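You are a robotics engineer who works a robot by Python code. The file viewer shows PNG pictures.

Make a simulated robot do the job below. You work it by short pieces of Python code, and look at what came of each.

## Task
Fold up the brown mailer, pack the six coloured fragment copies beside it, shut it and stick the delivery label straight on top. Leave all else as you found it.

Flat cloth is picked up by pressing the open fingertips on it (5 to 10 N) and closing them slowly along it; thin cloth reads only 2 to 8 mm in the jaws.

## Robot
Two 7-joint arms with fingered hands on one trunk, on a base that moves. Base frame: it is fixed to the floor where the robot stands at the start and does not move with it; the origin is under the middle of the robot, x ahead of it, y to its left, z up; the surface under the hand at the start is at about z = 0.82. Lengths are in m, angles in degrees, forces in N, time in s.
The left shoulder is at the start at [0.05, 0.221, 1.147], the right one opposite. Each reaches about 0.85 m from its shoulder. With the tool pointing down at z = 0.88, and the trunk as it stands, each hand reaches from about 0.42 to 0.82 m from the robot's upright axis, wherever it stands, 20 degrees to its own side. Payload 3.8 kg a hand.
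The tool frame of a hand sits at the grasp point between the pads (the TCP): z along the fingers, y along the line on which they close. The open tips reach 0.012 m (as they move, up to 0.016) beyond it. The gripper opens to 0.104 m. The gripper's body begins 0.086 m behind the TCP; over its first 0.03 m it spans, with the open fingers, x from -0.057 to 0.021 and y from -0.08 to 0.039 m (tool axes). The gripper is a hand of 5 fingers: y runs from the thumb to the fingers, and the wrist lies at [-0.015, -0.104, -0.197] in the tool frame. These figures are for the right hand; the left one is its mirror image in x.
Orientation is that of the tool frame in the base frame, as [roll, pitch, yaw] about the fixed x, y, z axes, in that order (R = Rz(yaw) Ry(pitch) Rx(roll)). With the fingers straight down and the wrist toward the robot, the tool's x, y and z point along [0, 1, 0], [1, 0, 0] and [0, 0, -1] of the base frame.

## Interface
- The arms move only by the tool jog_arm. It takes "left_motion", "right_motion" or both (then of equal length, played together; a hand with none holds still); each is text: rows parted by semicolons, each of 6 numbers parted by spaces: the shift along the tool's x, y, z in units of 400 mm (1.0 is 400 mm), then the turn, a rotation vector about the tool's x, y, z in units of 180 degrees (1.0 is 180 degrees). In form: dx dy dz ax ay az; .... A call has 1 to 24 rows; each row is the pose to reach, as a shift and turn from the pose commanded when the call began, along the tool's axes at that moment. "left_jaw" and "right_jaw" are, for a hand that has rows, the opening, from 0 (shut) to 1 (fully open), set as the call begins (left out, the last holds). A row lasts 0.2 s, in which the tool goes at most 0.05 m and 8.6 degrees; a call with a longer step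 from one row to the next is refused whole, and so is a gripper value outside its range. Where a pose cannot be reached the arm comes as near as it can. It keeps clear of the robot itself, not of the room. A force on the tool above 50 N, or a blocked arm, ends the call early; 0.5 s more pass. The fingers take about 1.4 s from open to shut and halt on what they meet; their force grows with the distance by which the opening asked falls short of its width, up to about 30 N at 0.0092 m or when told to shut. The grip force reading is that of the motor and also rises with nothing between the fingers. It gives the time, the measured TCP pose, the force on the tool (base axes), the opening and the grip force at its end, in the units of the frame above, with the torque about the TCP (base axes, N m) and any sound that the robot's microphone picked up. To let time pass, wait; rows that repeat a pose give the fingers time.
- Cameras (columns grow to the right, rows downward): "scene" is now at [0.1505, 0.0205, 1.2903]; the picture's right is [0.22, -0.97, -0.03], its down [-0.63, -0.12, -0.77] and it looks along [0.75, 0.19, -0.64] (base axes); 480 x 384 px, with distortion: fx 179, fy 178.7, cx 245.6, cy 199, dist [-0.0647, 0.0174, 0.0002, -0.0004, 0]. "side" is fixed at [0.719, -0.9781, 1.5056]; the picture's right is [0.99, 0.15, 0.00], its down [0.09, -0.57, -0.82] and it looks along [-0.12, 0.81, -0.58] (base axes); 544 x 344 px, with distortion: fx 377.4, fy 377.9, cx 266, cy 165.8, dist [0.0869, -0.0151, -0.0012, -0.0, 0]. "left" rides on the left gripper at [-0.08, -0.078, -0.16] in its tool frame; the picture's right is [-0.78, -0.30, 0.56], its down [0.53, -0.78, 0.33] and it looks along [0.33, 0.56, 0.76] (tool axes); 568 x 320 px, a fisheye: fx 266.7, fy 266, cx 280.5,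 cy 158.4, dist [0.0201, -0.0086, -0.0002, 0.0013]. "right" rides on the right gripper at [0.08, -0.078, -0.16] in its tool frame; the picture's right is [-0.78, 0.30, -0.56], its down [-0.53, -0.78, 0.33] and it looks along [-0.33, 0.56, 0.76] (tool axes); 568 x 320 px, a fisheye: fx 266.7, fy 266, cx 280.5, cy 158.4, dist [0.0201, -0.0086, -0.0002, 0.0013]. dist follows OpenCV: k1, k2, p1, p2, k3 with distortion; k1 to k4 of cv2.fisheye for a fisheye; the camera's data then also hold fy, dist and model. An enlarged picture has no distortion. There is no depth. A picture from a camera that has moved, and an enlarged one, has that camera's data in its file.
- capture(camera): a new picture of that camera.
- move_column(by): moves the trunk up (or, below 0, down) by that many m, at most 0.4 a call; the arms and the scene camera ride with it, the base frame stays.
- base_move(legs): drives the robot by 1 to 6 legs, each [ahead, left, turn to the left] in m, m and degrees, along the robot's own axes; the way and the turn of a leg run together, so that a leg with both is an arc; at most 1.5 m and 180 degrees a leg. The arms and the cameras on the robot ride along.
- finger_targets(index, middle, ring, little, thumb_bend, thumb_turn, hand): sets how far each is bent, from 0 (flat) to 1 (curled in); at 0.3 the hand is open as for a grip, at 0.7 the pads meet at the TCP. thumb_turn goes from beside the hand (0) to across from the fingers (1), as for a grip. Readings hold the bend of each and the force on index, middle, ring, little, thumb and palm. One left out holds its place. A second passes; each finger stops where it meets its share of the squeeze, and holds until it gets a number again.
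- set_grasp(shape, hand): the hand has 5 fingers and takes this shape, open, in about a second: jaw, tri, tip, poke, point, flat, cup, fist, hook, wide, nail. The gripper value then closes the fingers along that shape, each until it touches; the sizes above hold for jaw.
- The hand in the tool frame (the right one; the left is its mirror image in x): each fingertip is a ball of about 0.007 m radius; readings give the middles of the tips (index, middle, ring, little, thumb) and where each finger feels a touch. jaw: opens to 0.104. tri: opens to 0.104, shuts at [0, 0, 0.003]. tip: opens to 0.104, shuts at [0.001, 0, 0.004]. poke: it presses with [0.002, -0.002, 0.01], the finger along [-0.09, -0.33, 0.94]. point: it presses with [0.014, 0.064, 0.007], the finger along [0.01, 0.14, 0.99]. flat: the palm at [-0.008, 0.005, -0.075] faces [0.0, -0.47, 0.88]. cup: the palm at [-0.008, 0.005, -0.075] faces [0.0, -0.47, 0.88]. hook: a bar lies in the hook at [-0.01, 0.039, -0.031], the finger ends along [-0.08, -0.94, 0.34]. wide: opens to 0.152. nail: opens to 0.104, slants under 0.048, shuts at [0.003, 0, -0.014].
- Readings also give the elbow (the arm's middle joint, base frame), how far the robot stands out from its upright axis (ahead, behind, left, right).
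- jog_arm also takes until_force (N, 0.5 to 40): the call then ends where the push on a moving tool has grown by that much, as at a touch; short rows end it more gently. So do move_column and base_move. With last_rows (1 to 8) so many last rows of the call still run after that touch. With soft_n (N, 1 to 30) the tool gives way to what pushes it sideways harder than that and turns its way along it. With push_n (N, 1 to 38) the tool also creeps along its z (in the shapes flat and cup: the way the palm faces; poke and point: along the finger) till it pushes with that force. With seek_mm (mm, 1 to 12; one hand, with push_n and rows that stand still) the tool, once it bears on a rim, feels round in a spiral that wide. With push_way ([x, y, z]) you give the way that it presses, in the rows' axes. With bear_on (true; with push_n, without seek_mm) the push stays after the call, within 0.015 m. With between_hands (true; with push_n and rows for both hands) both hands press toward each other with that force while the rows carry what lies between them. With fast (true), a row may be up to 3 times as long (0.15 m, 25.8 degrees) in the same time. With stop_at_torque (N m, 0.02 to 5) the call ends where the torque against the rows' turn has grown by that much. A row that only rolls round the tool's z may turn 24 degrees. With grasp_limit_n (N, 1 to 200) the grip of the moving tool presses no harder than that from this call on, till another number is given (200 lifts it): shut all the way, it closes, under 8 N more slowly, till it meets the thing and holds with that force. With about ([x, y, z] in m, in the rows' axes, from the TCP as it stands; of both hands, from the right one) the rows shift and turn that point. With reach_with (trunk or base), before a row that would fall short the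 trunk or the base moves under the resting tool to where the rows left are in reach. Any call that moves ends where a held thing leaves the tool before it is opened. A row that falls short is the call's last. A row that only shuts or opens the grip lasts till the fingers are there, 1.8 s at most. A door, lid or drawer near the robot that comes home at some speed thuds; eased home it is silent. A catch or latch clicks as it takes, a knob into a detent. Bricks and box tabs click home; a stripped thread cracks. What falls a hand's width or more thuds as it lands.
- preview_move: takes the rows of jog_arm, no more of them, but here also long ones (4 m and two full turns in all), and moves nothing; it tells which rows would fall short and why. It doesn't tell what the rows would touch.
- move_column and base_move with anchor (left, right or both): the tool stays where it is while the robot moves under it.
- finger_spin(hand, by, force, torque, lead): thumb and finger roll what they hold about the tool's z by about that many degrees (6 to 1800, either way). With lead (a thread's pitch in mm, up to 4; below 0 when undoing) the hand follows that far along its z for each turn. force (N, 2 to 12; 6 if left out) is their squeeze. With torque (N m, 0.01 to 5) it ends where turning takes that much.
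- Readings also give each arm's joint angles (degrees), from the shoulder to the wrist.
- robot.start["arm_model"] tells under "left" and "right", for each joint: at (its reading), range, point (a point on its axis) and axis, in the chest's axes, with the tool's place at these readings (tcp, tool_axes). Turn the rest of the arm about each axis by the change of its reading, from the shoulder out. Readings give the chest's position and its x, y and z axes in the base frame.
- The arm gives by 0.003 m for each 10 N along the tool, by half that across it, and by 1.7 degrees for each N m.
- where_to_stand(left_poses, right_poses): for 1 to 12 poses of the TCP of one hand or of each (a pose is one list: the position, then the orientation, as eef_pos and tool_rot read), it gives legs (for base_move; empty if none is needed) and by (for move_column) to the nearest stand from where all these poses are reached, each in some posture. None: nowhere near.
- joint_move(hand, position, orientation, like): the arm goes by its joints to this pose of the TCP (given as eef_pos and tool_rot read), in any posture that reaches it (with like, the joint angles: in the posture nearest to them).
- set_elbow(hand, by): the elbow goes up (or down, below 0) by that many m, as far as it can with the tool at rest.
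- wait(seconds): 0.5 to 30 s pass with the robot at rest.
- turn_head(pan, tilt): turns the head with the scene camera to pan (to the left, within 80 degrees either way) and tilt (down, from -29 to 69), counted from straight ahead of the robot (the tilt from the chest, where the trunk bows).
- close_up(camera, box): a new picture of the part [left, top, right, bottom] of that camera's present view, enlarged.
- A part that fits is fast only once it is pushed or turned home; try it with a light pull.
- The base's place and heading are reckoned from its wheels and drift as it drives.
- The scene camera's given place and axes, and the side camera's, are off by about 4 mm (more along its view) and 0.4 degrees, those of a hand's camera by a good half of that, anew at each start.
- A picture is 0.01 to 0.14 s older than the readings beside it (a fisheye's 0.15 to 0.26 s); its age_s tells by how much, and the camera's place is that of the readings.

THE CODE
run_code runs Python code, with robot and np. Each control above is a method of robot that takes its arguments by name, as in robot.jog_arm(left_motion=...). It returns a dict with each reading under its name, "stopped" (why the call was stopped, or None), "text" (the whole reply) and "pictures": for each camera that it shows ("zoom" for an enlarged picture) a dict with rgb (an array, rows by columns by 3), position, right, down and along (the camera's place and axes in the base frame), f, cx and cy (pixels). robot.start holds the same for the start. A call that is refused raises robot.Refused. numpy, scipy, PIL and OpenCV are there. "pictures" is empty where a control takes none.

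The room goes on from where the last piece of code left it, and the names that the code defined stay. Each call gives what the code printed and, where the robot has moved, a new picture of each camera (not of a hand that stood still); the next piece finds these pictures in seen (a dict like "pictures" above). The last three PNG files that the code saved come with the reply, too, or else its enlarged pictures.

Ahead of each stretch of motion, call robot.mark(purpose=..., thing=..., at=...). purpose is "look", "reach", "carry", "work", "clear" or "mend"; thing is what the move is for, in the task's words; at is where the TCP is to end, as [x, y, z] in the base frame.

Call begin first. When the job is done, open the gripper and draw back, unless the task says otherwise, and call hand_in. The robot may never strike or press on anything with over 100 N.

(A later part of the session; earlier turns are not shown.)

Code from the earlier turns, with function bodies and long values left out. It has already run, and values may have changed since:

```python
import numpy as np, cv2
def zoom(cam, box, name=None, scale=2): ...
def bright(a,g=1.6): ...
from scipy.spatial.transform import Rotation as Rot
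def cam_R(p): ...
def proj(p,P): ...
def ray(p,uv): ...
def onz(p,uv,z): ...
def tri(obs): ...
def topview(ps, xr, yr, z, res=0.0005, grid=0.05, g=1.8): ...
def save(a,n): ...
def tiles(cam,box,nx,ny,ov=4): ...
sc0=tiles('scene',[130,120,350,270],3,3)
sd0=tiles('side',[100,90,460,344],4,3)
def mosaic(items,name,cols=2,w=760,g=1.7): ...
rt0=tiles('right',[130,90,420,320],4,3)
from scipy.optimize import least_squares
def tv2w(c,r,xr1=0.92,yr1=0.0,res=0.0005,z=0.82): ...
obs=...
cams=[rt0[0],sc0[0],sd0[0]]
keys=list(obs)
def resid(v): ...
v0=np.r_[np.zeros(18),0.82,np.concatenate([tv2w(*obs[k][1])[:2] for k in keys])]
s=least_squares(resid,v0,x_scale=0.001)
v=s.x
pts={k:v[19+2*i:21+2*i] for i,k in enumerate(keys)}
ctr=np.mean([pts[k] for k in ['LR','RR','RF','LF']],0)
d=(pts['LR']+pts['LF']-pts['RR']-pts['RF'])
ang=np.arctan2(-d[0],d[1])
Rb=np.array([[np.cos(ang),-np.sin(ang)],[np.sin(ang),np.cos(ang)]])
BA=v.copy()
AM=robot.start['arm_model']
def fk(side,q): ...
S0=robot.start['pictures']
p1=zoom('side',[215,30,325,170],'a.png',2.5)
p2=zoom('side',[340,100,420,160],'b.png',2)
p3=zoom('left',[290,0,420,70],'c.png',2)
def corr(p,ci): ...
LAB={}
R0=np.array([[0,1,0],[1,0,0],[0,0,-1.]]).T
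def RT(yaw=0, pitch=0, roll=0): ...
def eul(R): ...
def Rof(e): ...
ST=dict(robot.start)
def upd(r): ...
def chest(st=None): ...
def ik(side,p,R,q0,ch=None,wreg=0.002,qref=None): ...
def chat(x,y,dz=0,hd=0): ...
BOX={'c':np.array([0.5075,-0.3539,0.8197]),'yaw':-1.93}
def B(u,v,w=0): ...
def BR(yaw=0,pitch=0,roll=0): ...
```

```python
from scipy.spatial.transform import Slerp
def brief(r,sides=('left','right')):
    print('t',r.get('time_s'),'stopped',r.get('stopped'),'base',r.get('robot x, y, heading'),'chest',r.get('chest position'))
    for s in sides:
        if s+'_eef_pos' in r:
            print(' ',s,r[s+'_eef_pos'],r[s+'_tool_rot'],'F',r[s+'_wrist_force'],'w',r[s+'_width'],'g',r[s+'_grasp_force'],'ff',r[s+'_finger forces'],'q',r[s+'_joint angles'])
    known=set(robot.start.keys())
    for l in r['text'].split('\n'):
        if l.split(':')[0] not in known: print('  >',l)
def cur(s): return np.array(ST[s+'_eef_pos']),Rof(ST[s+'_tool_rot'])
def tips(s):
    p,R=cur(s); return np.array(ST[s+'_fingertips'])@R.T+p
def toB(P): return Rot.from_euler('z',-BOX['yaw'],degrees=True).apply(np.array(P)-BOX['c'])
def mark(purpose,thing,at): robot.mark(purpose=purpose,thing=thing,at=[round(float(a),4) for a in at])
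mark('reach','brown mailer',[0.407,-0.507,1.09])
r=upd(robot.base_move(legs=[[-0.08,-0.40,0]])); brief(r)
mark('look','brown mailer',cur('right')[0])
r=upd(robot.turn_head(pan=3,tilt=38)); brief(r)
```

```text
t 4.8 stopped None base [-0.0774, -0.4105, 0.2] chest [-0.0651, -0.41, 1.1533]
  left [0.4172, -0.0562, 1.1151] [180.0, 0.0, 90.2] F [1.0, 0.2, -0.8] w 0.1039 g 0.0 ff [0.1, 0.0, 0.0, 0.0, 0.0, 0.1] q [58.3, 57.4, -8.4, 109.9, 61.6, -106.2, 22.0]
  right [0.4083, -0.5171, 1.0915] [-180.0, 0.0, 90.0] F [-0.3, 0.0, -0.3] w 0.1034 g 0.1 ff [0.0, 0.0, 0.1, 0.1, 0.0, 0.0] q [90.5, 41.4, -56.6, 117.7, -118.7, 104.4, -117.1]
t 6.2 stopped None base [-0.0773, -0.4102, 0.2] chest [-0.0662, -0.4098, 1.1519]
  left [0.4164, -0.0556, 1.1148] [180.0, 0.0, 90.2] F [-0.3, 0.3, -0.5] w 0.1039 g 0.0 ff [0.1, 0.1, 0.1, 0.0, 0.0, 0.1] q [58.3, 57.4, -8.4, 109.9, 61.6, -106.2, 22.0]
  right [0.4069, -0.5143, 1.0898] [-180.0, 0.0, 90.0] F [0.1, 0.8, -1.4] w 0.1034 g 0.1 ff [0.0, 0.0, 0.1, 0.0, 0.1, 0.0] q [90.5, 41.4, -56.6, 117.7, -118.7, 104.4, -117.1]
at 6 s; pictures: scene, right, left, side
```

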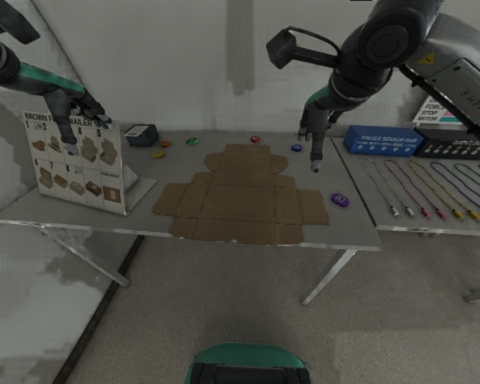

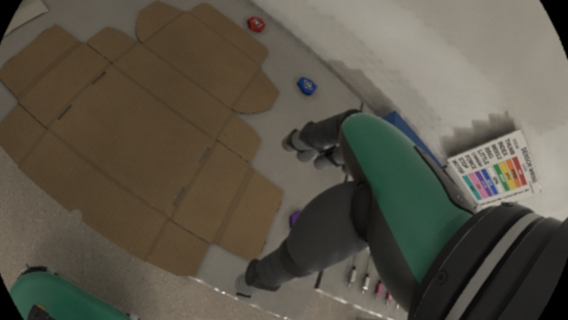

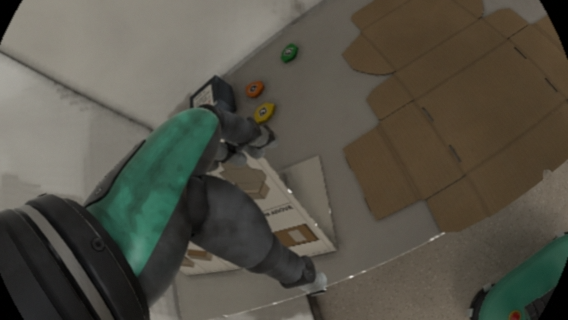

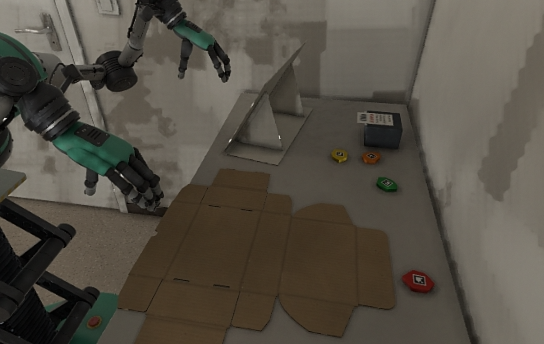

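```python
sc1=tiles('scene',[140,125,360,250],4,2); rt1=tiles('right',[0,0,330,290],4,4); lt1=tiles('left',[330,0,568,240],3,3)
print(seen['side']['position'])
def planeview(ps,O,ex,ey,xr,yr,res=0.0005):
    # image columns along ex, rows along -ey
    xs=np.arange(xr[0],xr[1],res); ys=np.arange(yr[1],yr[0],-res)
    X,Y=np.meshgrid(xs,ys); P=O+X.reshape(-1,1)*ex+Y.reshape(-1,1)*ey
    out=np.zeros(X.shape+(3,),np.uint8); best=np.full(X.shape,9.)
    if isinstance(ps,dict): ps=[ps]
    for p in ps:
        uv=proj(p,P).astype(np.float32).reshape(X.shape+(2,)); h,w=p['rgb'].shape[:2]
        im=cv2.remap(p['rgb'],uv[...,0],uv[...,1],cv2.INTER_CUBIC)
        d=np.maximum(abs(uv[...,0]/w-.5),abs(uv[...,1]/h-.5))
        ok=(d<0.495)&(d<best)&(((P-p['position'])@p['along']).reshape(X.shape)>0)
        out[ok]=im[ok]; best[ok]=d[ok]
    return out
def boxview(ps,ur=(-0.2,0.44),vr=(-0.34,0.34),w=0,res=0.0005):
    O=B(0,0,w); return planeview(ps,O,B(0,-1,w)-O,B(1,0,w)-O,(-vr[1],-vr[0]),ur,res)
REF=boxview([corr(p,2) for p in sd0]); REF2=boxview([corr(p,1) for p in sc0])
feat=[(0.045,0.1227),(0.045,-0.1229),(-0.045,-0.1228),(-0.045,0.1229),(0.0788,0.2972),(-0.0793,0.2971),(0.0788,-0.2972),(-0.0793,-0.2971),(0.1481,0.2062),(0.1481,-0.2062),(0.2392,0.1903),(0.3003,-0.1904),(0.3322,0.1182),(0.3322,-0.1182),(0.085,0.208),(0.085,-0.208),(-0.085,0.208),(-0.085,-0.208)]
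def gr(a):
    a=a.astype(np.float32); g=(a[...,0]-a[...,2])/(a.sum(2)+30)+0.15*np.log(a.sum(2)+30); return cv2.GaussianBlur(g,(0,0),1.0)
def match(V,ref,u,v,h=44,sr=40):
    c=int(round((0.34-v)/0.0005)); r=int(round((0.44-u)/0.0005))
    if c-h-sr<0 or c+h+sr>V.shape[1]: sr=min(c-h,V.shape[1]-c-h)
    T=gr(ref)[r-h:r+h,c-h:c+h]; S=gr(V)[r-h-sr:r+h+sr,c-h-sr:c+h+sr]
    m=cv2.matchTemplate(S,T,cv2.TM_CCOEFF_NORMED); _,mx,_,l=cv2.minMaxLoc(m)
    return -(l[1]-sr)*0.0005,-(l[0]-sr)*0.0005,mx
M1={}
for n,ps in [('scene',sc1),('right',rt1),('left',lt1)]:
    V=boxview(ps); M1[n]=[]
    for u,v in feat:
        du,dv,mx=match(V,REF2,u,v)
        if mx>0.8: M1[n].append((u,v,du,dv))
    print(n); print(np.round(np.array(M1[n])*1000,1))
    if n=='right': save(bright(V),'a.png')
```

```text
[ 0.719  -0.9781  1.5056]
scene
[[  45.   122.7   -5.5   -5. ]
 [  45.  -122.9   -4.5   -3.5]
 [ -45.  -122.8   -3.5   -3.5]
 [ -45.   122.9   -4.5   -5. ]
 [  78.8  297.2   -6.5   -6.5]
 [ -79.3  297.1   -5.    -6.5]
 [  78.8 -297.2   -4.    -2.5]
 [ -79.3 -297.1   -3.    -3. ]
 [ 148.1  206.2   -7.5   -5.5]
 [ 148.1 -206.2   -5.5   -2.5]
 [ 239.2  190.3   -7.5   -5.5]
 [ 300.3 -190.4   -7.5   -2.5]
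 [ 332.2  118.2   -9.    -5. ]
 [ 332.2 -118.2   -8.    -3. ]
 [  85.   208.    -6.    -6. ]
 [  85.  -208.    -4.5   -3. ]
 [ -85.   208.    -4.5   -6. ]
 [ -85.  -208.    -3.    -3.5]]
right
[[  45.   122.7    6.    -4. ]
 [  45.  -122.9    5.5   -4.5]
 [ -45.  -122.8    5.    -3.5]
 [ -45.   122.9    6.    -3.5]
 [  78.8  297.2    6.    -4. ]
 [ -79.3  297.1    7.    -4. ]
 [  78.8 -297.2    5.    -5. ]
 [ -79.3 -297.1   12.5  -19.5]
 [ 148.1  206.2    6.    -4.5]
 [ 148.1 -206.2    5.5   -5. ]
 [ 239.2  190.3    7.    -4.5]
 [ 300.3 -190.4    7.    -5.5]
 [ 332.2  118.2    7.    -5. ]
 [ 332.2 -118.2    7.    -5.5]
 [  85.   208.     6.5   -4.5]
 [  85.  -208.     6.    -5. ]
 [ -85.   208.     6.5   -4. ]
 [ -85.  -208.     5.    -4. ]]
left
[[  45.   122.7    8.5  -10.5]
 [  45.  -122.9    7.5  -12.5]
 [ -45.  -122.8    7.   -12. ]
 [ -45.   122.9    7.5  -10. ]
 [  78.8  297.2    9.    -9.5]
 [ -79.3  297.1    8.5   -9. ]
 [  78.8 -297.2    9.   -12. ]
 [ 148.1  206.2    9.   -10.5]
 [ 148.1 -206.2    8.5  -14. ]
 [ 239.2  190.3   10.   -11. ]
 [ 300.3 -190.4   10.   -14.5]
 [ 332.2  118.2   11.5  -12. ]
 [ 332.2 -118.2   10.5  -14. ]
 [  85.   208.     9.   -10. ]
 [  85.  -208.     8.   -13.5]
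 [ -85.   208.     8.    -9.5]]
at 6 s; pictures: a.png
```

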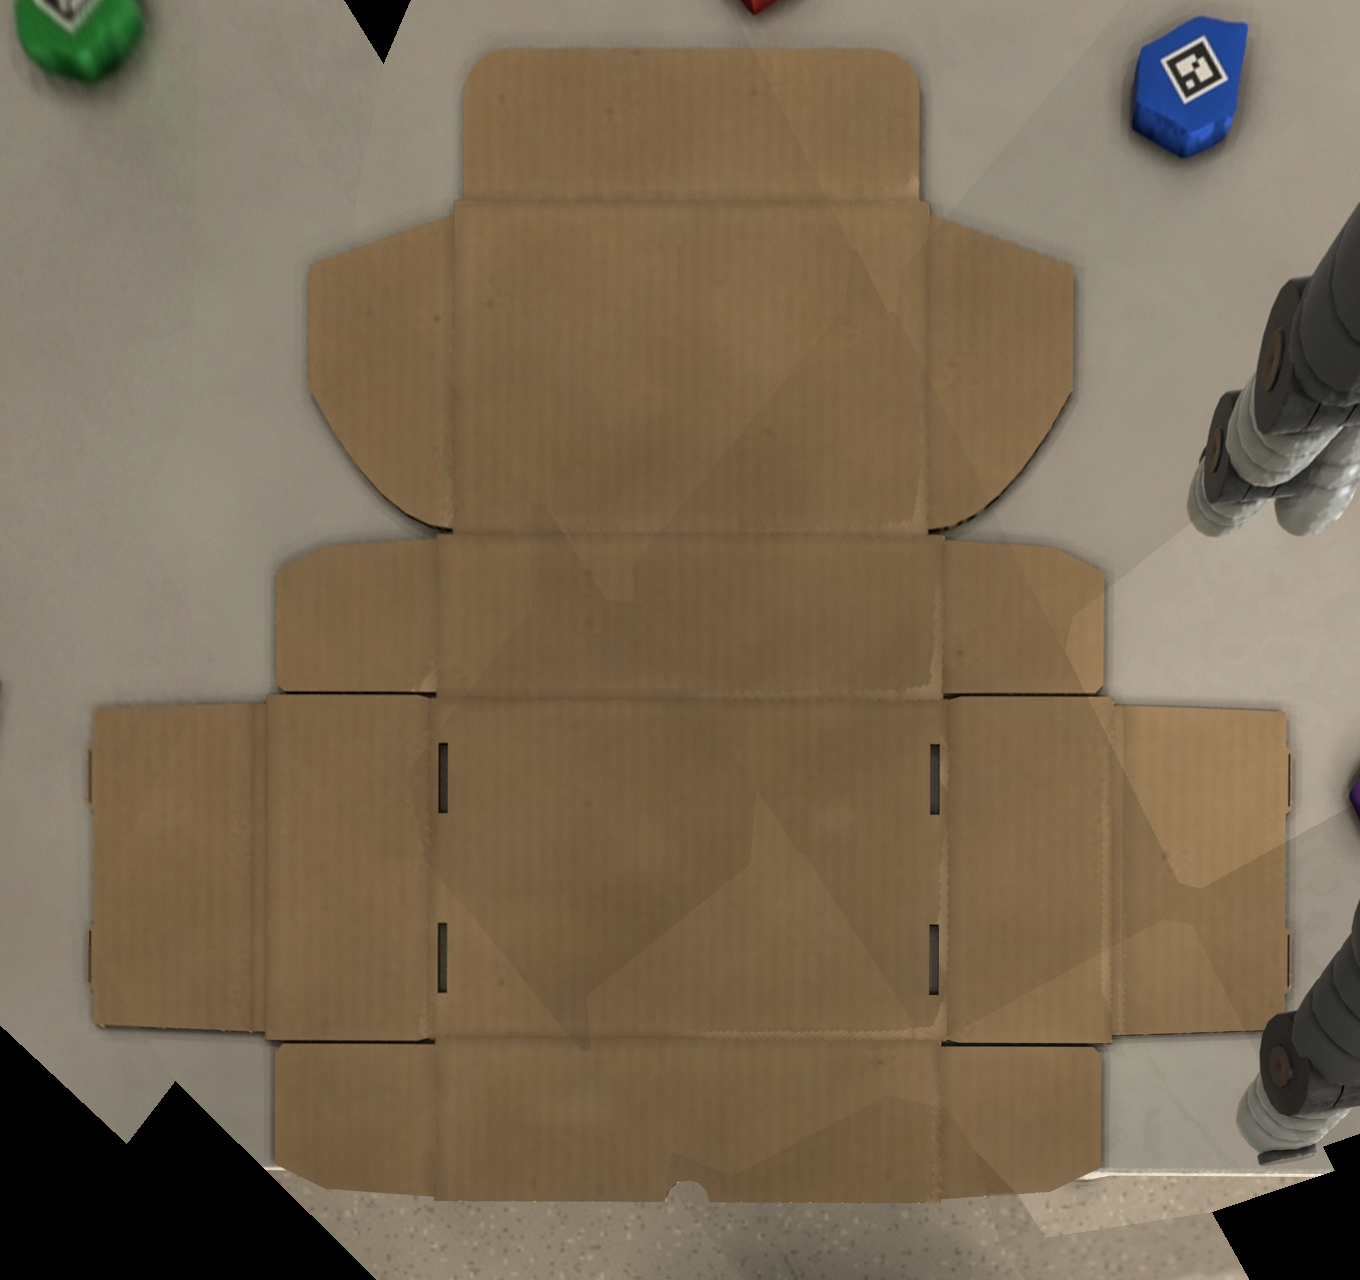

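```python
OBS=[]  # (cam name, session, cam dict, ray, feature id)
F0={}
for k in keys:
    F0[k]=(pts[k]-ctr)@Rb
    for ci,n in enumerate(['right','scene','side']):
        o=obs[k][ci]
        if o is None: continue
        d=tv2w(*o)-cams[ci]['position']; OBS.append((n,0,cams[ci],d/np.linalg.norm(d),k))
for n,ps in [('scene',sc1),('right',rt1),('left',lt1)]:
    for u,v,du,dv in M1[n]:
        if abs(dv)>0.018: continue
        k=next((k for k in F0 if np.hypot(F0[k][0]-u,F0[k][1]-v)<0.002),None)
        if k is None: k='f%.3f_%.3f'%(u,v); F0[k]=np.array([u,v])
        d=B(u+du,v+dv)-ps[0]['position']; OBS.append((n,1,ps[0],d/np.linalg.norm(d),k))
fk_=list(F0); cn=['right','scene','side','left']
def resid(x):
    out=[]
    for i,n in enumerate(cn):
        s=0.6 if n in('left','right') else 1
        out+=list(x[6*i:6*i+3]/(np.array([.002,.002,.004])*s))+list(x[6*i+3:6*i+6]/np.radians(0.3*s))
    z=x[24]; out+=list(x[25:28]/np.array([.01,.01,.01]))
    for n,se,c,d,k in OBS:
        i=cn.index(n); Rc=cam_R(c).T
        o0=c['position']+Rc@x[6*i:6*i+3]; dd=Rot.from_rotvec(Rc@x[6*i+3:6*i+6]).apply(d)
        P=o0+dd*(z-o0[2])/dd[2]
        j=fk_.index(k); Q=B(*x[28+2*j:30+2*j])
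        if se==1: Q=BOX['c']+Rot.from_rotvec([0,0,x[27]]).apply(Q-BOX['c'])+[x[25],x[26],0]
        out+=list((P-Q)[:2]/0.0008)
    return np.array(out)
x0=np.r_[np.zeros(24),0.82,0,0,0,np.concatenate([F0[k] for k in fk_])]
s=least_squares(resid,x0,x_scale=0.001); x=s.x
print('cost',s.cost,len(OBS),'z',x[24],'drift',x[25:27],np.degrees(x[27]))
CAL={n:x[6*i:6*i+6].copy() for i,n in enumerate(cn)}
for n in cn: print(n,np.round(CAL[n][:3]*1000,1),np.round(np.degrees(CAL[n][3:]),2))
Fx={k:x[28+2*j:30+2*j] for j,k in enumerate(fk_)}
off=np.mean([Fx[k] for k in ['LR','RR','RF','LF']],0); d=Fx['LR']+Fx['LF']-Fx['RR']-Fx['RF']; da=np.degrees(np.arctan2(-d[0],d[1]))
print('off',off,da,{k:np.round(Fx[k]-off,4) for k in ['LR','RF','iwLr','lidL','notch']})
c_true=B(*off); c_true[2]=x[24]; yaw_true=BOX['yaw']+da
DRIFT={'c':c_true.copy(),'t':np.array([x[25],x[26],0]),'a':np.degrees(x[27])}
BOX={'c':c_true+DRIFT['t'],'yaw':yaw_true+DRIFT['a']}; print(BOX)
def W2R(P): return DRIFT['c']+Rot.from_euler('z',DRIFT['a'],degrees=True).apply(np.array(P)-DRIFT['c'])+DRIFT['t']
def cal(p,n):
    q=dict(p); Rc=cam_R(p).T; dr=Rot.from_rotvec(Rc@CAL[n][3:])
    q['position']=np.array(p['position'])+Rc@CAL[n][:3]
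    if n=='side':
        q['position']=W2R(q['position']); dr=Rot.from_euler('z',DRIFT['a'],degrees=True)*dr
    for k in ('right','down','along'): q[k]=dr.apply(np.array(p[k]))
    return q
qm=[58,57,-8,110,61,-106,22]
for bx in (-0.077,0.0,0.06):
  ch=chat(bx,-0.41,0); print('---',bx)
  for name,sd,tip,loc,R in [
      ('front20','right',B(-0.168,-0.04,-0.005),[0,-0.03,0],BR(20,-20)),
      ('hook corner','right',B(0.335,-0.135,0.005),[0,0.02,-0.005],BR(10,-20)),
      ('nail corner','right',B(0.335,-0.135,0.005),[0,0.03,0],BR(10,10)),
      ('lid up','right',B(0.0,-0.135,0.2),[0,0.02,0],BR(10,0)),
      ('side','right',B(0.0,-0.30,0.005),[0,-0.03,0],BR(90,-20)),
      ('side up','right',B(0.0,-0.135,0.15),[0,-0.03,0],BR(90,-20)),
      ('pinch','right',B(0.0,-0.125,0.025),[0,0,0],BR(90,0)),
      ('behind','right',B(0.13,-0.11,0.05),[-0.01,0.106,-0.019],BR(90,0)),
      ]:
        q,e,er,pp=ik(sd,tip-R@np.array(loc),R,[60,40,-30,90,60,-80,0],ch)
        print(name,np.round(q),round(e,4),round(er,1),'elbow',pp[3],'wrist',pp[5])
```

```text
cost 24.47034094754724 89 z 0.8206840604173662 drift [ 0.0039 -0.0031] -0.16639905769157748
right [ 1.1  1.9 -1.2] [-0.13 -0.14 -0.  ]
scene [ 0.2 -3.5  0.3] [0.18 0.14 0.28]
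side [-0.8  1.7 -1.5] [-0.04  0.05  0.13]
left [-1.5  3.3 -0.1] [-0.25  0.    0.17]
off [-0.0016 -0.0024] -0.04096450633544374 {'LR': array([0.0451, 0.1227]), 'RF': array([-0.045 , -0.1227]), 'iwLr': array([0.0788, 0.297 ]), 'lidL': array([0.3319, 0.1176]), 'notch': array([-0.1559,  0.0006])}
{'c': array([ 0.5097, -0.3593,  0.8207]), 'yaw': np.float64(-2.137363564027021)}
--- -0.077
front20 [ 24.  24. -54. 124. -12. -70.  46.] 0.0 0.0 elbow [ 0.0643 -0.7282  0.8846] wrist [ 0.2141 -0.4494  0.9755]
hook corner [ 77.  -3. -41.  11.  27. -17.  12.] 0.0852 4.5 elbow [ 0.2538 -0.5956  1.0652] wrist [ 0.5678 -0.5556  0.974 ]
nail corner [ 84.  -4. -38.  11.  33. -45.   5.] 0.1181 12.8 elbow [ 0.2611 -0.5945  1.0974] wrist [ 0.5832 -0.5533  1.0425]
lid up [  67.   25.  -40.  104.   38. -101.   38.] 0.0 0.0 elbow [ 0.2196 -0.7387  1.027 ] wrist [ 0.3834 -0.5261  1.2178]
side [ 53.  27. -17.  53.  89. -94. -87.] 0.0 0.0 elbow [ 0.1813 -0.7579  0.9817] wrist [ 0.5083 -0.7969  0.9855]
side up [ 63.  18. -25.  71.  87. -89. -57.] 0.0 0.0 elbow [ 0.2196 -0.7102  1.0064] wrist [ 0.5144 -0.6321  1.1305]
pinch [ 61.  19. -39.  66.  74. -85. -61.] 0.0 0.0 elbow [ 0.2126 -0.707   0.9931] wrist [ 0.516  -0.5891  1.0429]
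behind [ 86.   9. -47.  11.  85. -81. -93.] 0.0291 4.1 elbow [ 0.2634 -0.6544  1.103 ] wrist [ 0.5881 -0.6804  1.0544]
--- 0.0
front20 [ 19.  29. -63. 134. -22. -76.  53.] 0.0 0.0 elbow [ 0.1136 -0.7498  0.8854] wrist [ 0.2141 -0.4494  0.9755]
hook corner [ 77.  -4. -42.  11.  29. -19.  11.] 0.0173 1.0 elbow [ 0.3292 -0.5924  1.0611] wrist [ 0.6414 -0.5486  0.9658]
nail corner [ 84.  -4. -47.  11.  41. -50.   6.] 0.0606 7.1 elbow [ 0.3377 -0.591   1.0977] wrist [ 0.6593 -0.5458  1.0432]
lid up [  62.   29.  -39.  122.   40. -109.   46.] 0.0 0.0 elbow [ 0.2775 -0.7585  1.0099] wrist [ 0.3834 -0.5261  1.2178]
side [ 34.  36. -11.  80.  94. -92. -77.] 0.0 0.0 elbow [ 0.1819 -0.7963  0.9421] wrist [ 0.5083 -0.7969  0.9855]
side up [ 51.  27. -24.  95.  90. -86. -46.] 0.0 0.0 elbow [ 0.2527 -0.7519  0.9706] wrist [ 0.5144 -0.6321  1.1305]
pinch [ 50.  30. -40.  91.  76. -83. -49.] 0.0 0.0 elbow [ 0.2445 -0.7592  0.9667] wrist [ 0.516  -0.5891  1.0429]
behind [ 68.  20. -33.  47.  75. -90. -77.] 0.0 0.0 elbow [ 0.3054 -0.7149  1.0263] wrist [ 0.6326 -0.6845  1.0489]
--- 0.06
front20 [ 17.  32. -73. 140. -31. -81.  59.] 0.0 0.0 elbow [ 0.1595 -0.7623  0.8884] wrist [ 0.2141 -0.4494  0.9755]
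hook corner [ 59.   9. -39.  51.  14. -37.  25.] 0.0 0.0 elbow [ 0.3512 -0.6586  0.98  ] wrist [ 0.6605 -0.5465  0.9637]
nail corner [ 84.  -5. -38.  11.  33. -56.   5.] 0.0181 2.2 elbow [ 0.3972 -0.5877  1.0977] wrist [ 0.7183 -0.5386  1.0434]
lid up [  62.   34.  -40.  134.   44. -113.   55.] 0.0 0.0 elbow [ 0.3275 -0.7786  1.014 ] wrist [ 0.3834 -0.5261  1.2178]
side [ 19.  38.  -2.  96.  95. -92. -74.] 0.0 0.0 elbow [ 0.1848 -0.809   0.9249] wrist [ 0.5083 -0.7969  0.9855]
side up [ 43.  33. -22. 110.  91. -84. -40.] 0.0 0.0 elbow [ 0.2776 -0.7798  0.9558] wrist [ 0.5145 -0.6321  1.1305]
pinch [ 44.  37. -40. 106.  77. -80. -42.] 0.0 0.0 elbow [ 0.2708 -0.7931  0.9609] wrist [ 0.5161 -0.5892  1.0429]
behind [ 55.  30. -33.  73.  80. -90. -65.] 0.0 0.0 elbow [ 0.319  -0.7653  0.9886] wrist [ 0.6326 -0.6845  1.0489]
at 6 s; pictures: none, as the robot has not moved
```

```python
def densify(p0,R0_,wps,step=0.03,astep=7.0,smooth=0.0):
    # waypoints (p,R) -> evenly paced rows; corners rounded if smooth>0
    P=[np.array(p0)]+[np.array(w[0],float) for w in wps]; Rs=[R0_]+[w[1] for w in wps]
    st=[(w[2] if len(w)>2 else step) for w in wps]
    T=[0]
    for i in range(1,len(P)):
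        a=np.degrees(Rot.from_matrix(Rs[i-1].T@Rs[i]).magnitude())
        T.append(T[-1]+max(np.linalg.norm(P[i]-P[i-1])/st[i-1],a/astep,1e-3))
    n=max(1,int(np.ceil(T[-1]-1e-6))); ts=np.linspace(0,T[-1],n+1)[1:]
    sl=Slerp(T,Rot.from_matrix(np.array(Rs))); P=np.array(P)
    def pos(t): return np.array([np.interp(t,T,P[:,k]) for k in range(3)])
    out=[]
    for t in ts:
        h=min(smooth,t,T[-1]-t)
        p=np.mean([pos(t+e) for e in np.linspace(-h,h,7)],0) if h>0 else pos(t)
        out.append((p,sl(min(t,T[-1])).as_matrix()))
    return out
def rowstr(p0,R0_,poses):
    return '; '.join(' '.join('%.6f'%a for a in np.r_[R0_.T@(p-p0)/0.4,Rot.from_matrix(R0_.T@R).as_rotvec()/np.pi]) for p,R in poses)
LOG=[]
def go(side,wps,step=0.035,astep=7.5,smooth=0.0,jaw=None,hold=0,quiet=False,dry=False,**kw):
    p0,Rr=cur(side); poses=densify(p0,Rr,wps,step,astep,smooth); poses+= [poses[-1]]*hold
    if dry:
        print(len(poses),'rows'); 
        print(robot.preview_move(**{side+'_motion':rowstr(p0,Rr,poses[:24] if len(poses)<=24 else [poses[int(i)] for i in np.linspace(0,len(poses)-1,24)])})['text'].split('\n')[-3:]); return poses
    nch=int(np.ceil(len(poses)/24)); idx=np.array_split(np.arange(len(poses)),nch)
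    for ii in idx:
        p0,Rr=cur(side); a={side+'_motion':rowstr(p0,Rr,[poses[i] for i in ii])}
        if jaw is not None: a[side+'_jaw']=jaw
        r=upd(robot.jog_arm(**a,**kw)); LOG.append(r['text'])
        if r['stopped']: break
    if not quiet:
        brief(r,(side,)); print('   err mm',np.round((cur(side)[0]-poses[-1][0])*1000,1),'rows',len(poses))
    return r
def go2(wl,wr,step=0.035,astep=7.5,smooth=0.0,jl=None,jr=None,**kw):
    pl,Rl=cur('left'); pr,Rr=cur('right')
    a=densify(pl,Rl,wl,step,astep,smooth); b=densify(pr,Rr,wr,step,astep,smooth)
    n=max(len(a),len(b)); a+=[a[-1]]*(n-len(a)); b+=[b[-1]]*(n-len(b))
    for ii in np.array_split(np.arange(n),int(np.ceil(n/24))):
        pl,Rl=cur('left'); pr,Rr=cur('right')
        k=dict(left_motion=rowstr(pl,Rl,[a[i] for i in ii]),right_motion=rowstr(pr,Rr,[b[i] for i in ii]))
        if jl is not None:k['left_jaw']=jl
        if jr is not None:k['right_jaw']=jr
        r=upd(robot.jog_arm(**k,**kw)); LOG.append(r['text'])
        if r['stopped']: break
    brief(r); print('   err mm',np.round((cur('left')[0]-a[-1][0])*1000,1),np.round((cur('right')[0]-b[-1][0])*1000,1),'rows',n)
    return r
def at(tip,R,loc): return (np.array(tip)-R@np.array(loc),R)
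Rf=BR(15,-20)
pp_,_=at(B(-0.19,-0.05,0.10),Rf,[0,-0.03,0])
q,e,er,pp=ik('right',pp_,Rf,[45,45,-30,110,40,-80,30]); print(q,e,er,pp[3])
mark('reach','front wall of the brown mailer',pp_)
r=upd(robot.set_grasp(shape='nail',hand='right')); print(r['right_fingertips'],r['right_bend'],r['right_width'])
try:
    r=upd(robot.joint_move(hand='right',position=list(map(float,pp_)),orientation=eul(Rf),like=list(map(float,q)))); brief(r,('right',))
except robot.Refused as e: print('refused',e)
```

```text
[ 39.6524  24.5616 -57.9869 135.9123  -3.6432 -93.283   52.5126] 6.755586460989051e-06 0.0015833257949331222 [ 0.1314 -0.7292  0.9196]
[[0.0008, 0.0585, 0.0036], [-0.0092, -0.0033, -0.0469], [-0.0239, -0.0074, -0.053], [-0.0368, -0.0103, -0.0561], [-0.0007, -0.0581, 0.0021]] [0.31, 0.92, 0.94, 0.92, 0.3, 0.97] 0.1032
t 11.7 stopped None base [-0.0774, -0.4103, 0.2] chest [-0.0663, -0.4098, 1.1517]
  right [0.345, -0.3949, 0.9306] [160.0, 0.0, 103.0] F [0.3, -0.3, -0.2] w 0.1038 g 0.0 ff [0.1, 0.0, 0.1, 0.0, 0.0, 0.1] q [49.2, 29.2, -65.1, 136.0, 1.4, -93.4, 61.4]
at 12 s; pictures: scene, right, side
```

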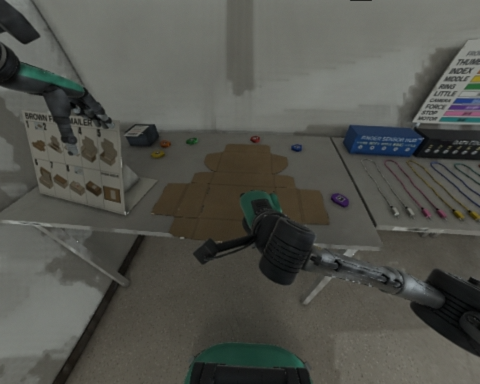

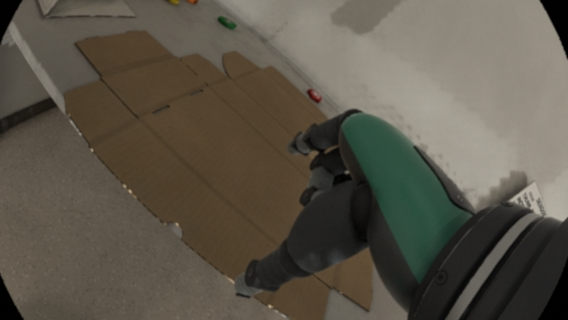

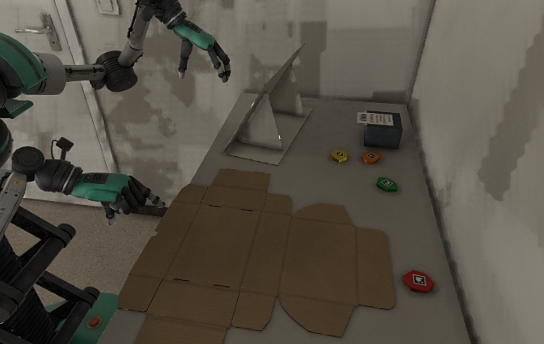

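```python
Rh=BR(-45)
hold_xy=(0.022,0.10)
mark('reach','floor of the brown mailer',B(*hold_xy,0.022))
wl=[(np.array([0.43,-0.16,1.04]),BR(-20)),(B(*hold_xy,0.07),Rh),(B(*hold_xy,0.022),Rh,0.02)]
wr=[(*at(B(-0.19,-0.05,0.035),Rf,[0,-0.03,0]),0.012)]
r=go2(wl,wr,smooth=1.0,jl=0.55,jr=0.42)
print(r['right_fingertips'],r['right_bend']); print(r['left_fingertips'])
def zat(cam,P,half,name=None,scale=1):
    p=robot.capture(camera=cam)['pictures'][cam]; uv=proj(cal(p,cam),P)[0]
    H,W=p['rgb'].shape[:2]; hx=half; hy=half*H/W if cam in('scene','side') else half
    cx=np.clip(uv[0],hx,W-hx); cy=np.clip(uv[1],hy,H-hy)
    return cal(zoom(cam,[cx-hx,cy-hy,cx+hx,cy+hy]),cam)
def show(ps,name,marks=None,g=1.7,H=620,lines=None):
    ims=[]
    for p in ps:
        s=H/p['rgb'].shape[0]; a=cv2.resize(bright(p['rgb'],g),None,fx=s,fy=s,interpolation=cv2.INTER_CUBIC)[:H]
        if lines is not None:
            for L in lines:
                L=np.array(L); Ld=np.concatenate([np.linspace(L[i],L[i+1],6) for i in range(len(L)-1)])
                if ((Ld-p['position'])@p['along']).min()<0.02: continue
                uv=((proj(p,Ld)+.5)*s-.5); cv2.polylines(a,[np.round(uv*8).astype(np.int32)],False,(0,255,255),1,cv2.LINE_AA,3)
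        if marks is not None:
            for uv in (proj(p,marks)+.5)*s-.5: cv2.drawMarker(a,(int(round(uv[0])),int(round(uv[1]))),(255,0,0),0,9,1)
        ims.append(a)
    save(np.hstack(ims),name)
T=tips('right')
show([zat('side',cur('right')[0]+[-0.01,0,0.01],45),zat('right',cur('right')[0],80)],'a.png',T[[0,4]])
```

```text
t 14.8 stopped None base [-0.0773, -0.4103, 0.2] chest [-0.0665, -0.4099, 1.1526]
  left [0.5351, -0.2582, 0.8443] [179.7, 0.1, 42.7] F [0.2, -0.8, -0.6] w 0.0566 g 0.1 ff [0.0, 0.0, 0.0, 0.0, 0.0, 0.1] q [52.1, 29.3, -33.8, 80.0, 59.5, -71.1, -23.8]
  right [0.3475, -0.3968, 0.8651] [160.0, 0.1, 103.0] F [-0.1, 0.7, 0.1] w 0.0436 g 0.1 ff [0.1, 0.0, 0.0, 0.0, 0.0, 0.0] q [43.2, 32.4, -70.2, 131.5, -6.8, -84.0, 65.2]
  > left joints allow a turn about the tool's z of: [60.0, -160.0]
  > right joints allow a turn about the tool's z of: [70.0, -270.0]
   err mm [-0.3  2.   1.6] [ 2.1 -0.9 -0.8] rows 13
[[0.0012, 0.0292, -0.0151], [-0.0092, -0.0026, -0.0478], [-0.0247, -0.006, -0.0555], [-0.0369, -0.009, -0.0619], [0.0009, -0.03, -0.0147]] [0.63, 0.93, 0.95, 0.96, 0.4, 1.0]
[[-0.0061, 0.0346, 0.0042], [0.0104, 0.0364, 0.0039], [0.0267, 0.0381, -0.0001], [0.0424, 0.0379, -0.0121], [-0.0008, -0.0371, 0.0034]]
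at 15 s; pictures: scene, right, left, side, a.png
```

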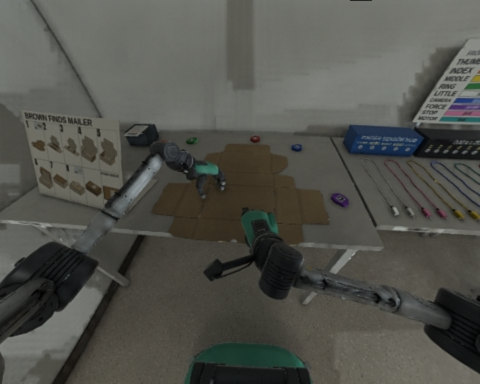

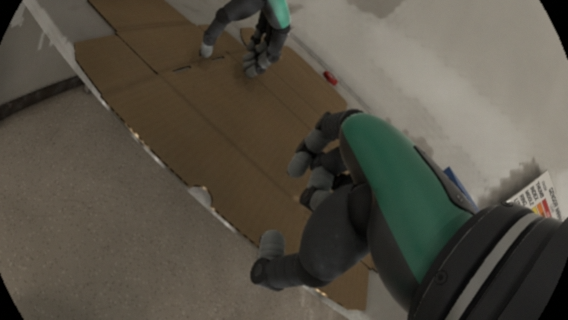

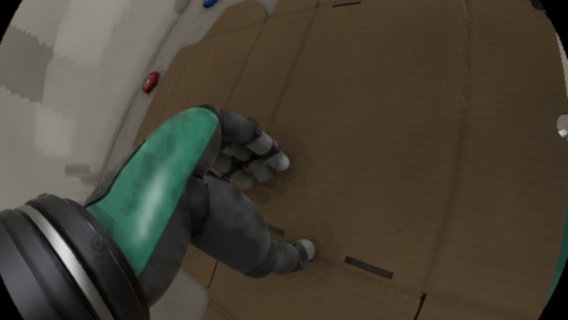

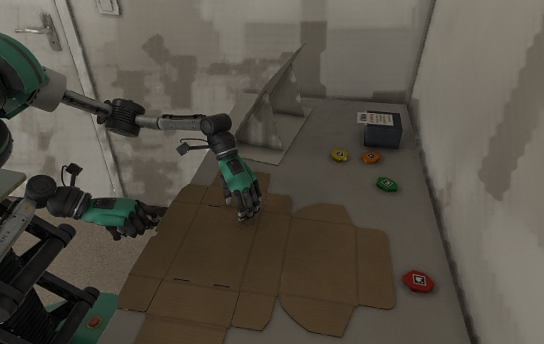

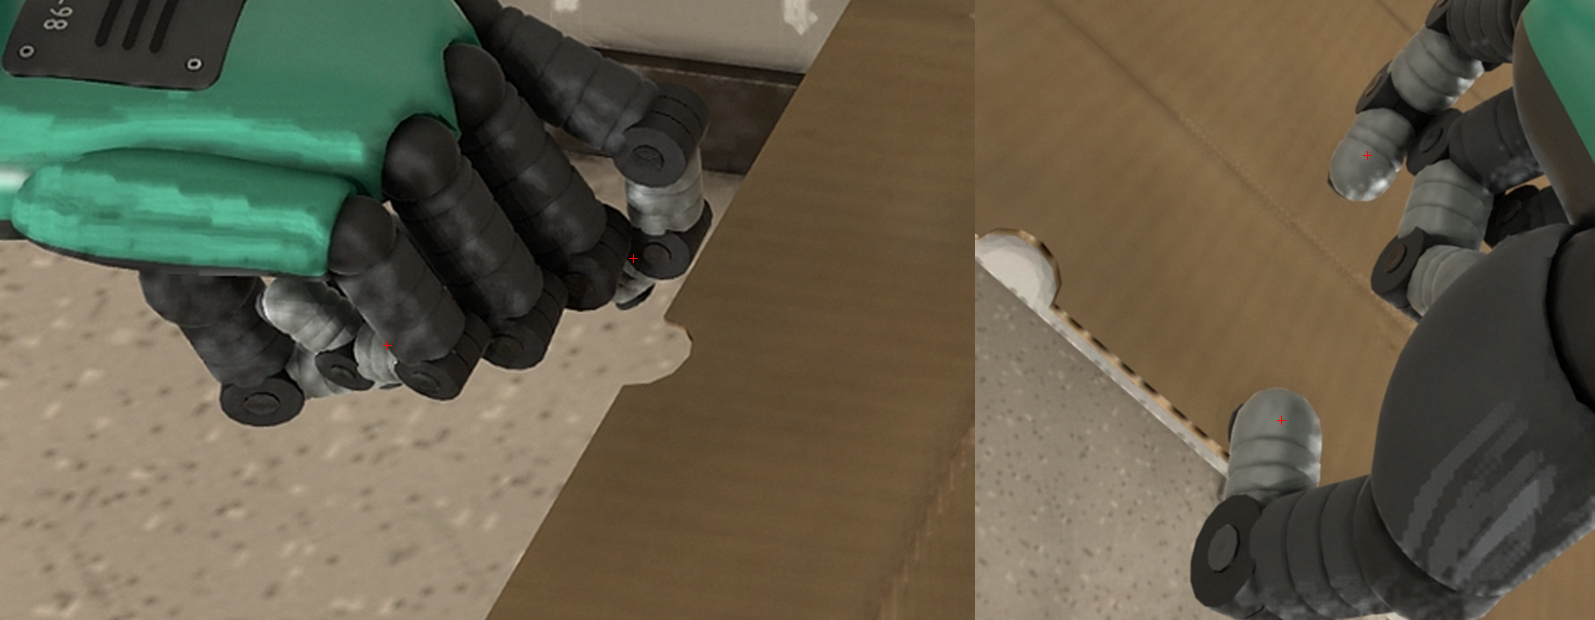

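```python
mark('work','hold the floor of the brown mailer',B(*hold_xy,0.009))
r=go('left',[(B(*hold_xy,0.004),Rh)],step=0.003,until_force=7)
print(toB(tips('left')))
def profile(side,name,x=0.0,cams=None):
    p,R=cur(side); ims=[]
    for cam in cams or [side,'side']:
        z=zat(cam,p+R@[0,0,-0.03],100 if cam==side else 50)
        a=bright(planeview(z,p+R[:,0]*x,R[:,1],-R[:,2],(-0.09,0.11),(-0.03,0.12),0.00025),2.2)
        for y in np.arange(-0.08,0.11,0.01):
            for zz in np.arange(-0.11,0.03,0.01):
                cv2.drawMarker(a,(int(round((y+0.09)/0.00025)),int(round((zz+0.12)/0.00025))),(0,255,255),0,9 if abs(y)<1e-6 or abs(zz)<1e-6 else 3,1)
        for t in np.array(ST[side+'_fingertips'])[[0,4]]:
            cv2.circle(a,(int(round((t[1]+0.09)/0.00025)),int(round((t[2]+0.12)/0.00025))),28,(255,0,0),1)
        ims.append(a)
    save(np.hstack(ims),name)
profile('right','a.png')
p,R=cur('right')
def ontool(side,cam,uv,x):
    p,R=cur(side); o=R.T@(cam['position']-p); d=ray(cam,uv)@R; t=(x-o[0])/d[:,0]; return o+d*t[:,None]
zr=zat('right',p,80); s=zr['rgb'].shape[0]/620
print('thumb IP',ontool('right',zr,[[247*s,547*s]],0.008),'nail',ontool('right',zr,[[262*s,405*s]],0.003))
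print('index DIP',ontool('right',zr,[[397*s,92*s]],0.008),'PIP',ontool('right',zr,[[465*s,8*s]],0.010),'nail',ontool('right',zr,[[357*s,190*s]],0.003))
```

```text
t 16.5 stopped stopped in row 6 (left hand): the force on the tool changed by as much as was asked; the commanded pose now lies on the row's line, as far along as the tool got base [-0.0773, -0.4103, 0.2] chest [-0.0667, -0.4099, 1.1526]
  left [0.5354, -0.2602, 0.8345] [179.9, -0.2, 42.7] F [0.2, 1.1, 1.6] w 0.0567 g 0.0 ff [0.7, 0.7, 0.0, 0.0, 0.0, 0.0] q [51.6, 29.0, -34.2, 79.5, 58.8, -70.2, -24.1]
  > left_touch: [[-0.0102, 0.0381, 0.0122], [0.006, 0.0349, 0.012], -, -, -]
  > left joints allow a turn about the tool's z of: [60.0, -150.0]
  > stopped in row 6 (left hand): the force on the tool changed by as much as was asked; the commanded pose now lies on the row's line, as far along as the tool got
   err mm [0.  0.  9.8] rows 7
[[ 0.0421  0.0712  0.0097]
 [ 0.0549  0.083   0.0099]
 [ 0.0678  0.0918  0.0141]
 [ 0.0788  0.103   0.0261]
 [-0.0047  0.1258  0.0103]]
thumb IP [[ 0.008  -0.0545 -0.0225]] nail [[ 0.003  -0.0264 -0.0002]]
index DIP [[ 0.008  0.039 -0.021]] PIP [[ 0.01    0.0501 -0.0411]] nail [[ 0.003   0.0211 -0.0085]]
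at 17 s; pictures: scene, left, side, a.png
```

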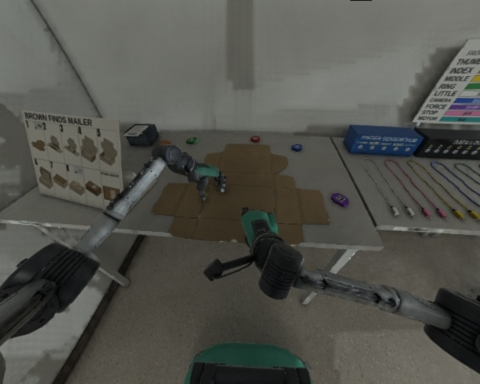

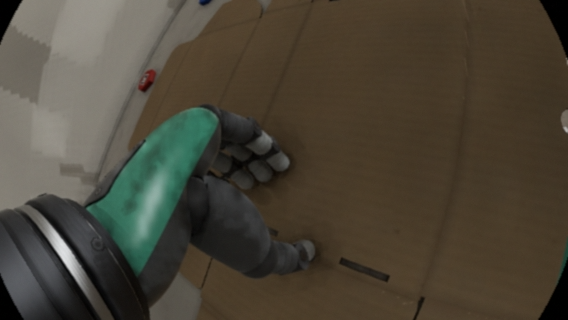

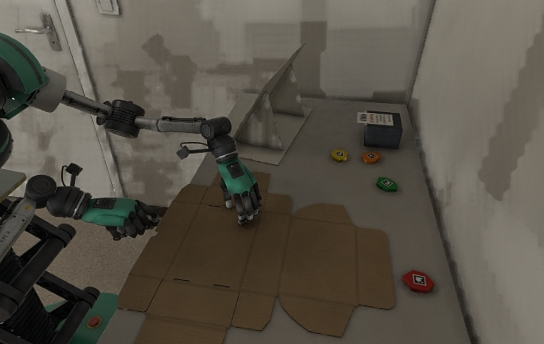

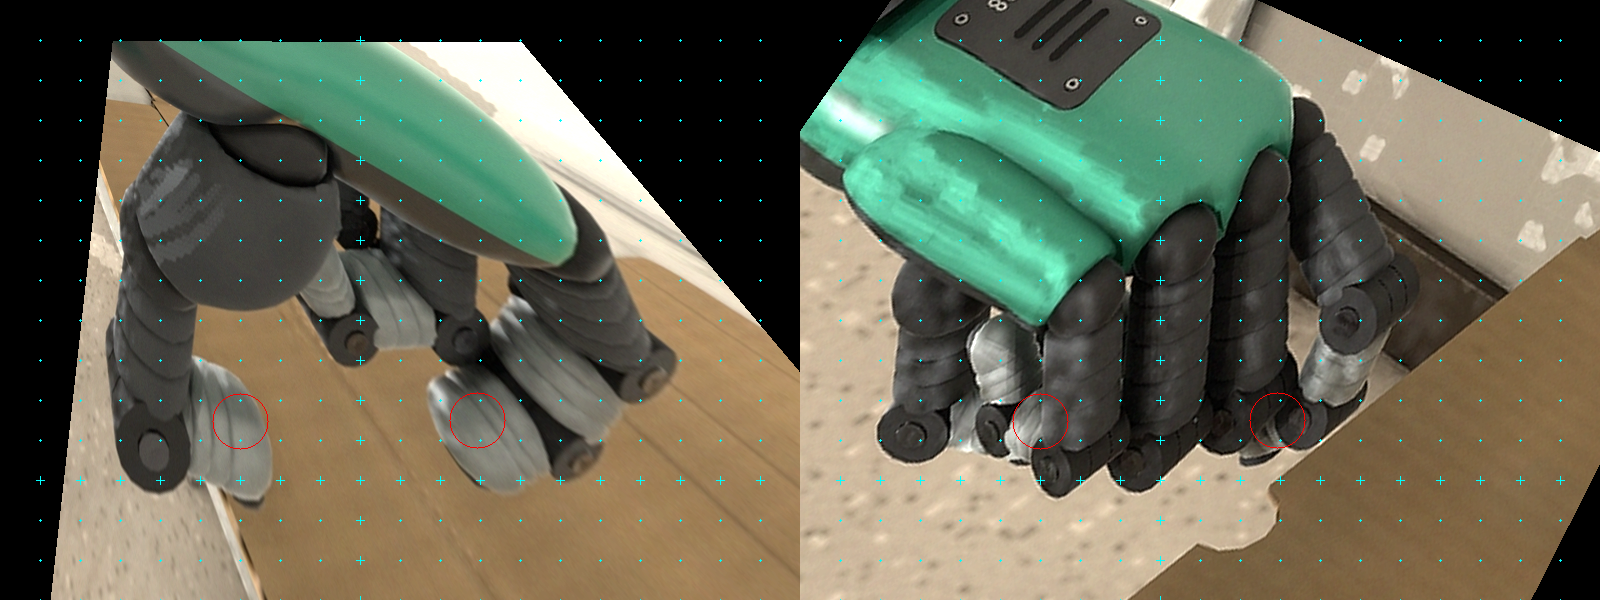

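```python
BOX['c'][2]=0.8222
r=go('left',[cur('left')],hold=2,push_n=7,bear_on=True)
TH=np.array([0.0009,-0.030,-0.0147]); IX=np.array([0.0012,0.0292,-0.0151])
Rf=BR(15,-27)
mark('reach','front wall of the brown mailer',at(B(-0.160,-0.045,-0.012),Rf,TH)[0])
r=go('right',[at(B(-0.183,-0.05,0.005),Rf,TH),(*at(B(-0.180,-0.05,-0.012),Rf,TH),0.012),(*at(B(-0.161,-0.045,-0.012),Rf,TH),0.008)],step=0.025,smooth=0.5)
print(toB(tips('right')))
def rotp(P,o,ax,a): return (np.array(P,float)-o)@Rot.from_rotvec(np.array(ax,float)*np.radians(a)).as_matrix().T+o
def model(f=0,b=0,lid=0,tuck=0,eFR=0,eRR=0,eFL=0,eRL=0,sR=0,rR=0,sL=0,rL=0,dR=0,dL=0):
    # outlines in the box frame
    out={}
    def rect(u0,u1,v0,v1): return np.array([[u0,v0,0],[u1,v0,0],[u1,v1,0],[u0,v1,0],[u0,v0,0]])
    out['base']=rect(-0.084,0.084,-0.129,0.129)
    F=lambda P:rotp(P,np.array([-0.084,0,0]),[0,1,0],f); K=lambda P:rotp(P,np.array([0.084,0,0]),[0,-1,0],b)
    L=lambda P:K(rotp(P,np.array([0.166,0,0]),[0,-1,0],lid))
    out['front']=F(rect(-0.165,-0.084,-0.1263,0.1263)); out['back']=K(rect(0.084,0.166,-0.1263,0.1263))
    out['lid']=L(rect(0.166,0.332,-0.118,0.118))
    out['tuck']=L(rotp(rect(0.332,0.408,-0.114,0.114),np.array([0.332,0,0]),[0,-1,0],tuck))
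    for sg,n,eF,eR,s_,r_,d_ in[(-1,'R',eFR,eRR,sR,rR,dR),(1,'L',eFL,eRL,sL,rL,dL)]:
        ear=np.array([[0.087,0.1263,0],[0.087,0.2065,0],[0.148,0.2065,0],[0.160,0.182,0],[0.163,0.1263,0]])
        out['eF'+n]=F(rotp(ear*[-1,sg,1],np.array([0,sg*0.1263,0]),[sg,0,0],eF))
        out['eR'+n]=K(rotp(ear*[1,sg,1],np.array([0,sg*0.1263,0]),[sg,0,0],eR))
        S=lambda P:rotp(P,np.array([0,sg*0.129,0]),[sg,0,0],s_)
        r1=lambda P:rotp(P,np.array([0,sg*0.211,0]),[sg,0,0],r_/2); r2=lambda P:rotp(P,np.array([0,sg*0.218,0]),[sg,0,0],r_/2)
        out['o'+n]=S(rect(-0.086,0.086,sg*0.129,sg*0.211))
        out['i'+n]=S(r1(r2(np.array([[-0.082,0.218,0],[-0.079,0.297,0],[0.079,0.297,0],[0.082,0.218,0],[-0.082,0.218,0]])*[1,sg,1])))
        du=np.array([[0.168,0.118,0],[0.172,0.133,0],[0.184,0.151,0],[0.2,0.167,0],[0.239,0.190,0],[0.300,0.190,0],[0.325,0.118,0]])
        out['d'+n]=L(rotp(du*[1,sg,1],np.array([0,sg*0.118,0]),[sg,0,0],d_))
    return out
def wire(**k): return [np.array([B(*p) for p in P]) for P in model(**k).values()]
show([zat('side',B(-0.15,-0.045,0.0),40),zat('right',B(-0.16,-0.045,0),70)],'a.png',tips('right')[[0,4]],lines=wire())
```

```text
t 17.3 stopped None base [-0.0774, -0.4102, 0.2] chest [-0.0666, -0.4106, 1.1517]
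  left [0.5354, -0.2603, 0.8341] [179.7, -0.3, 42.7] F [-1.2, 1.2, 5.4] w 0.0566 g 0.1 ff [2.7, 1.7, 0.1, 0.1, 1.1, 0.1] q [51.3, 29.0, -34.1, 79.5, 58.8, -69.9, -24.2]
  > left_mean force: [0.02, 0.97, 4.6]
  > left_still pressing with: 7
  > left_touch: [[-0.0105, 0.0378, 0.0123], [0.0063, 0.0345, 0.0118], -, -, [-0.0044, -0.0415, 0.0105]]
  > right_mean force: [-0.16, -0.27, -0.06]
  > left joints allow a turn about the tool's z of: [60.0, -150.0]
   err mm [ 0.  -0.1 -0.4] rows 3
t 19.0 stopped None base [-0.0773, -0.4103, 0.2] chest [-0.0666, -0.4107, 1.1519]
  right [0.379, -0.3911, 0.8117] [153.1, -0.2, 103.0] F [-0.3, -0.2, 0.2] w 0.0436 g 0.0 ff [0.0, 0.0, 0.0, 0.0, 0.0, 0.0] q [40.0, 32.7, -74.5, 120.4, -20.2, -70.6, 73.0]
  > left_still pressing with: 7
  > left_touch: [[-0.0099, 0.0359, 0.0121], [0.0076, 0.0327, 0.0117], -, -, [-0.004, -0.0337, 0.0113]]
  > right joints allow a turn about the tool's z of: [90.0, -90.0]
   err mm [-0.9  0.6  1. ] rows 6
[[-0.1111 -0.0305  0.0162]
 [-0.1501 -0.0519  0.0309]
 [-0.1523 -0.0686  0.0362]
 [-0.1545 -0.0818  0.0405]
 [-0.1619 -0.0445 -0.011 ]]
at 19 s; pictures: scene, right, left, side, a.png
```

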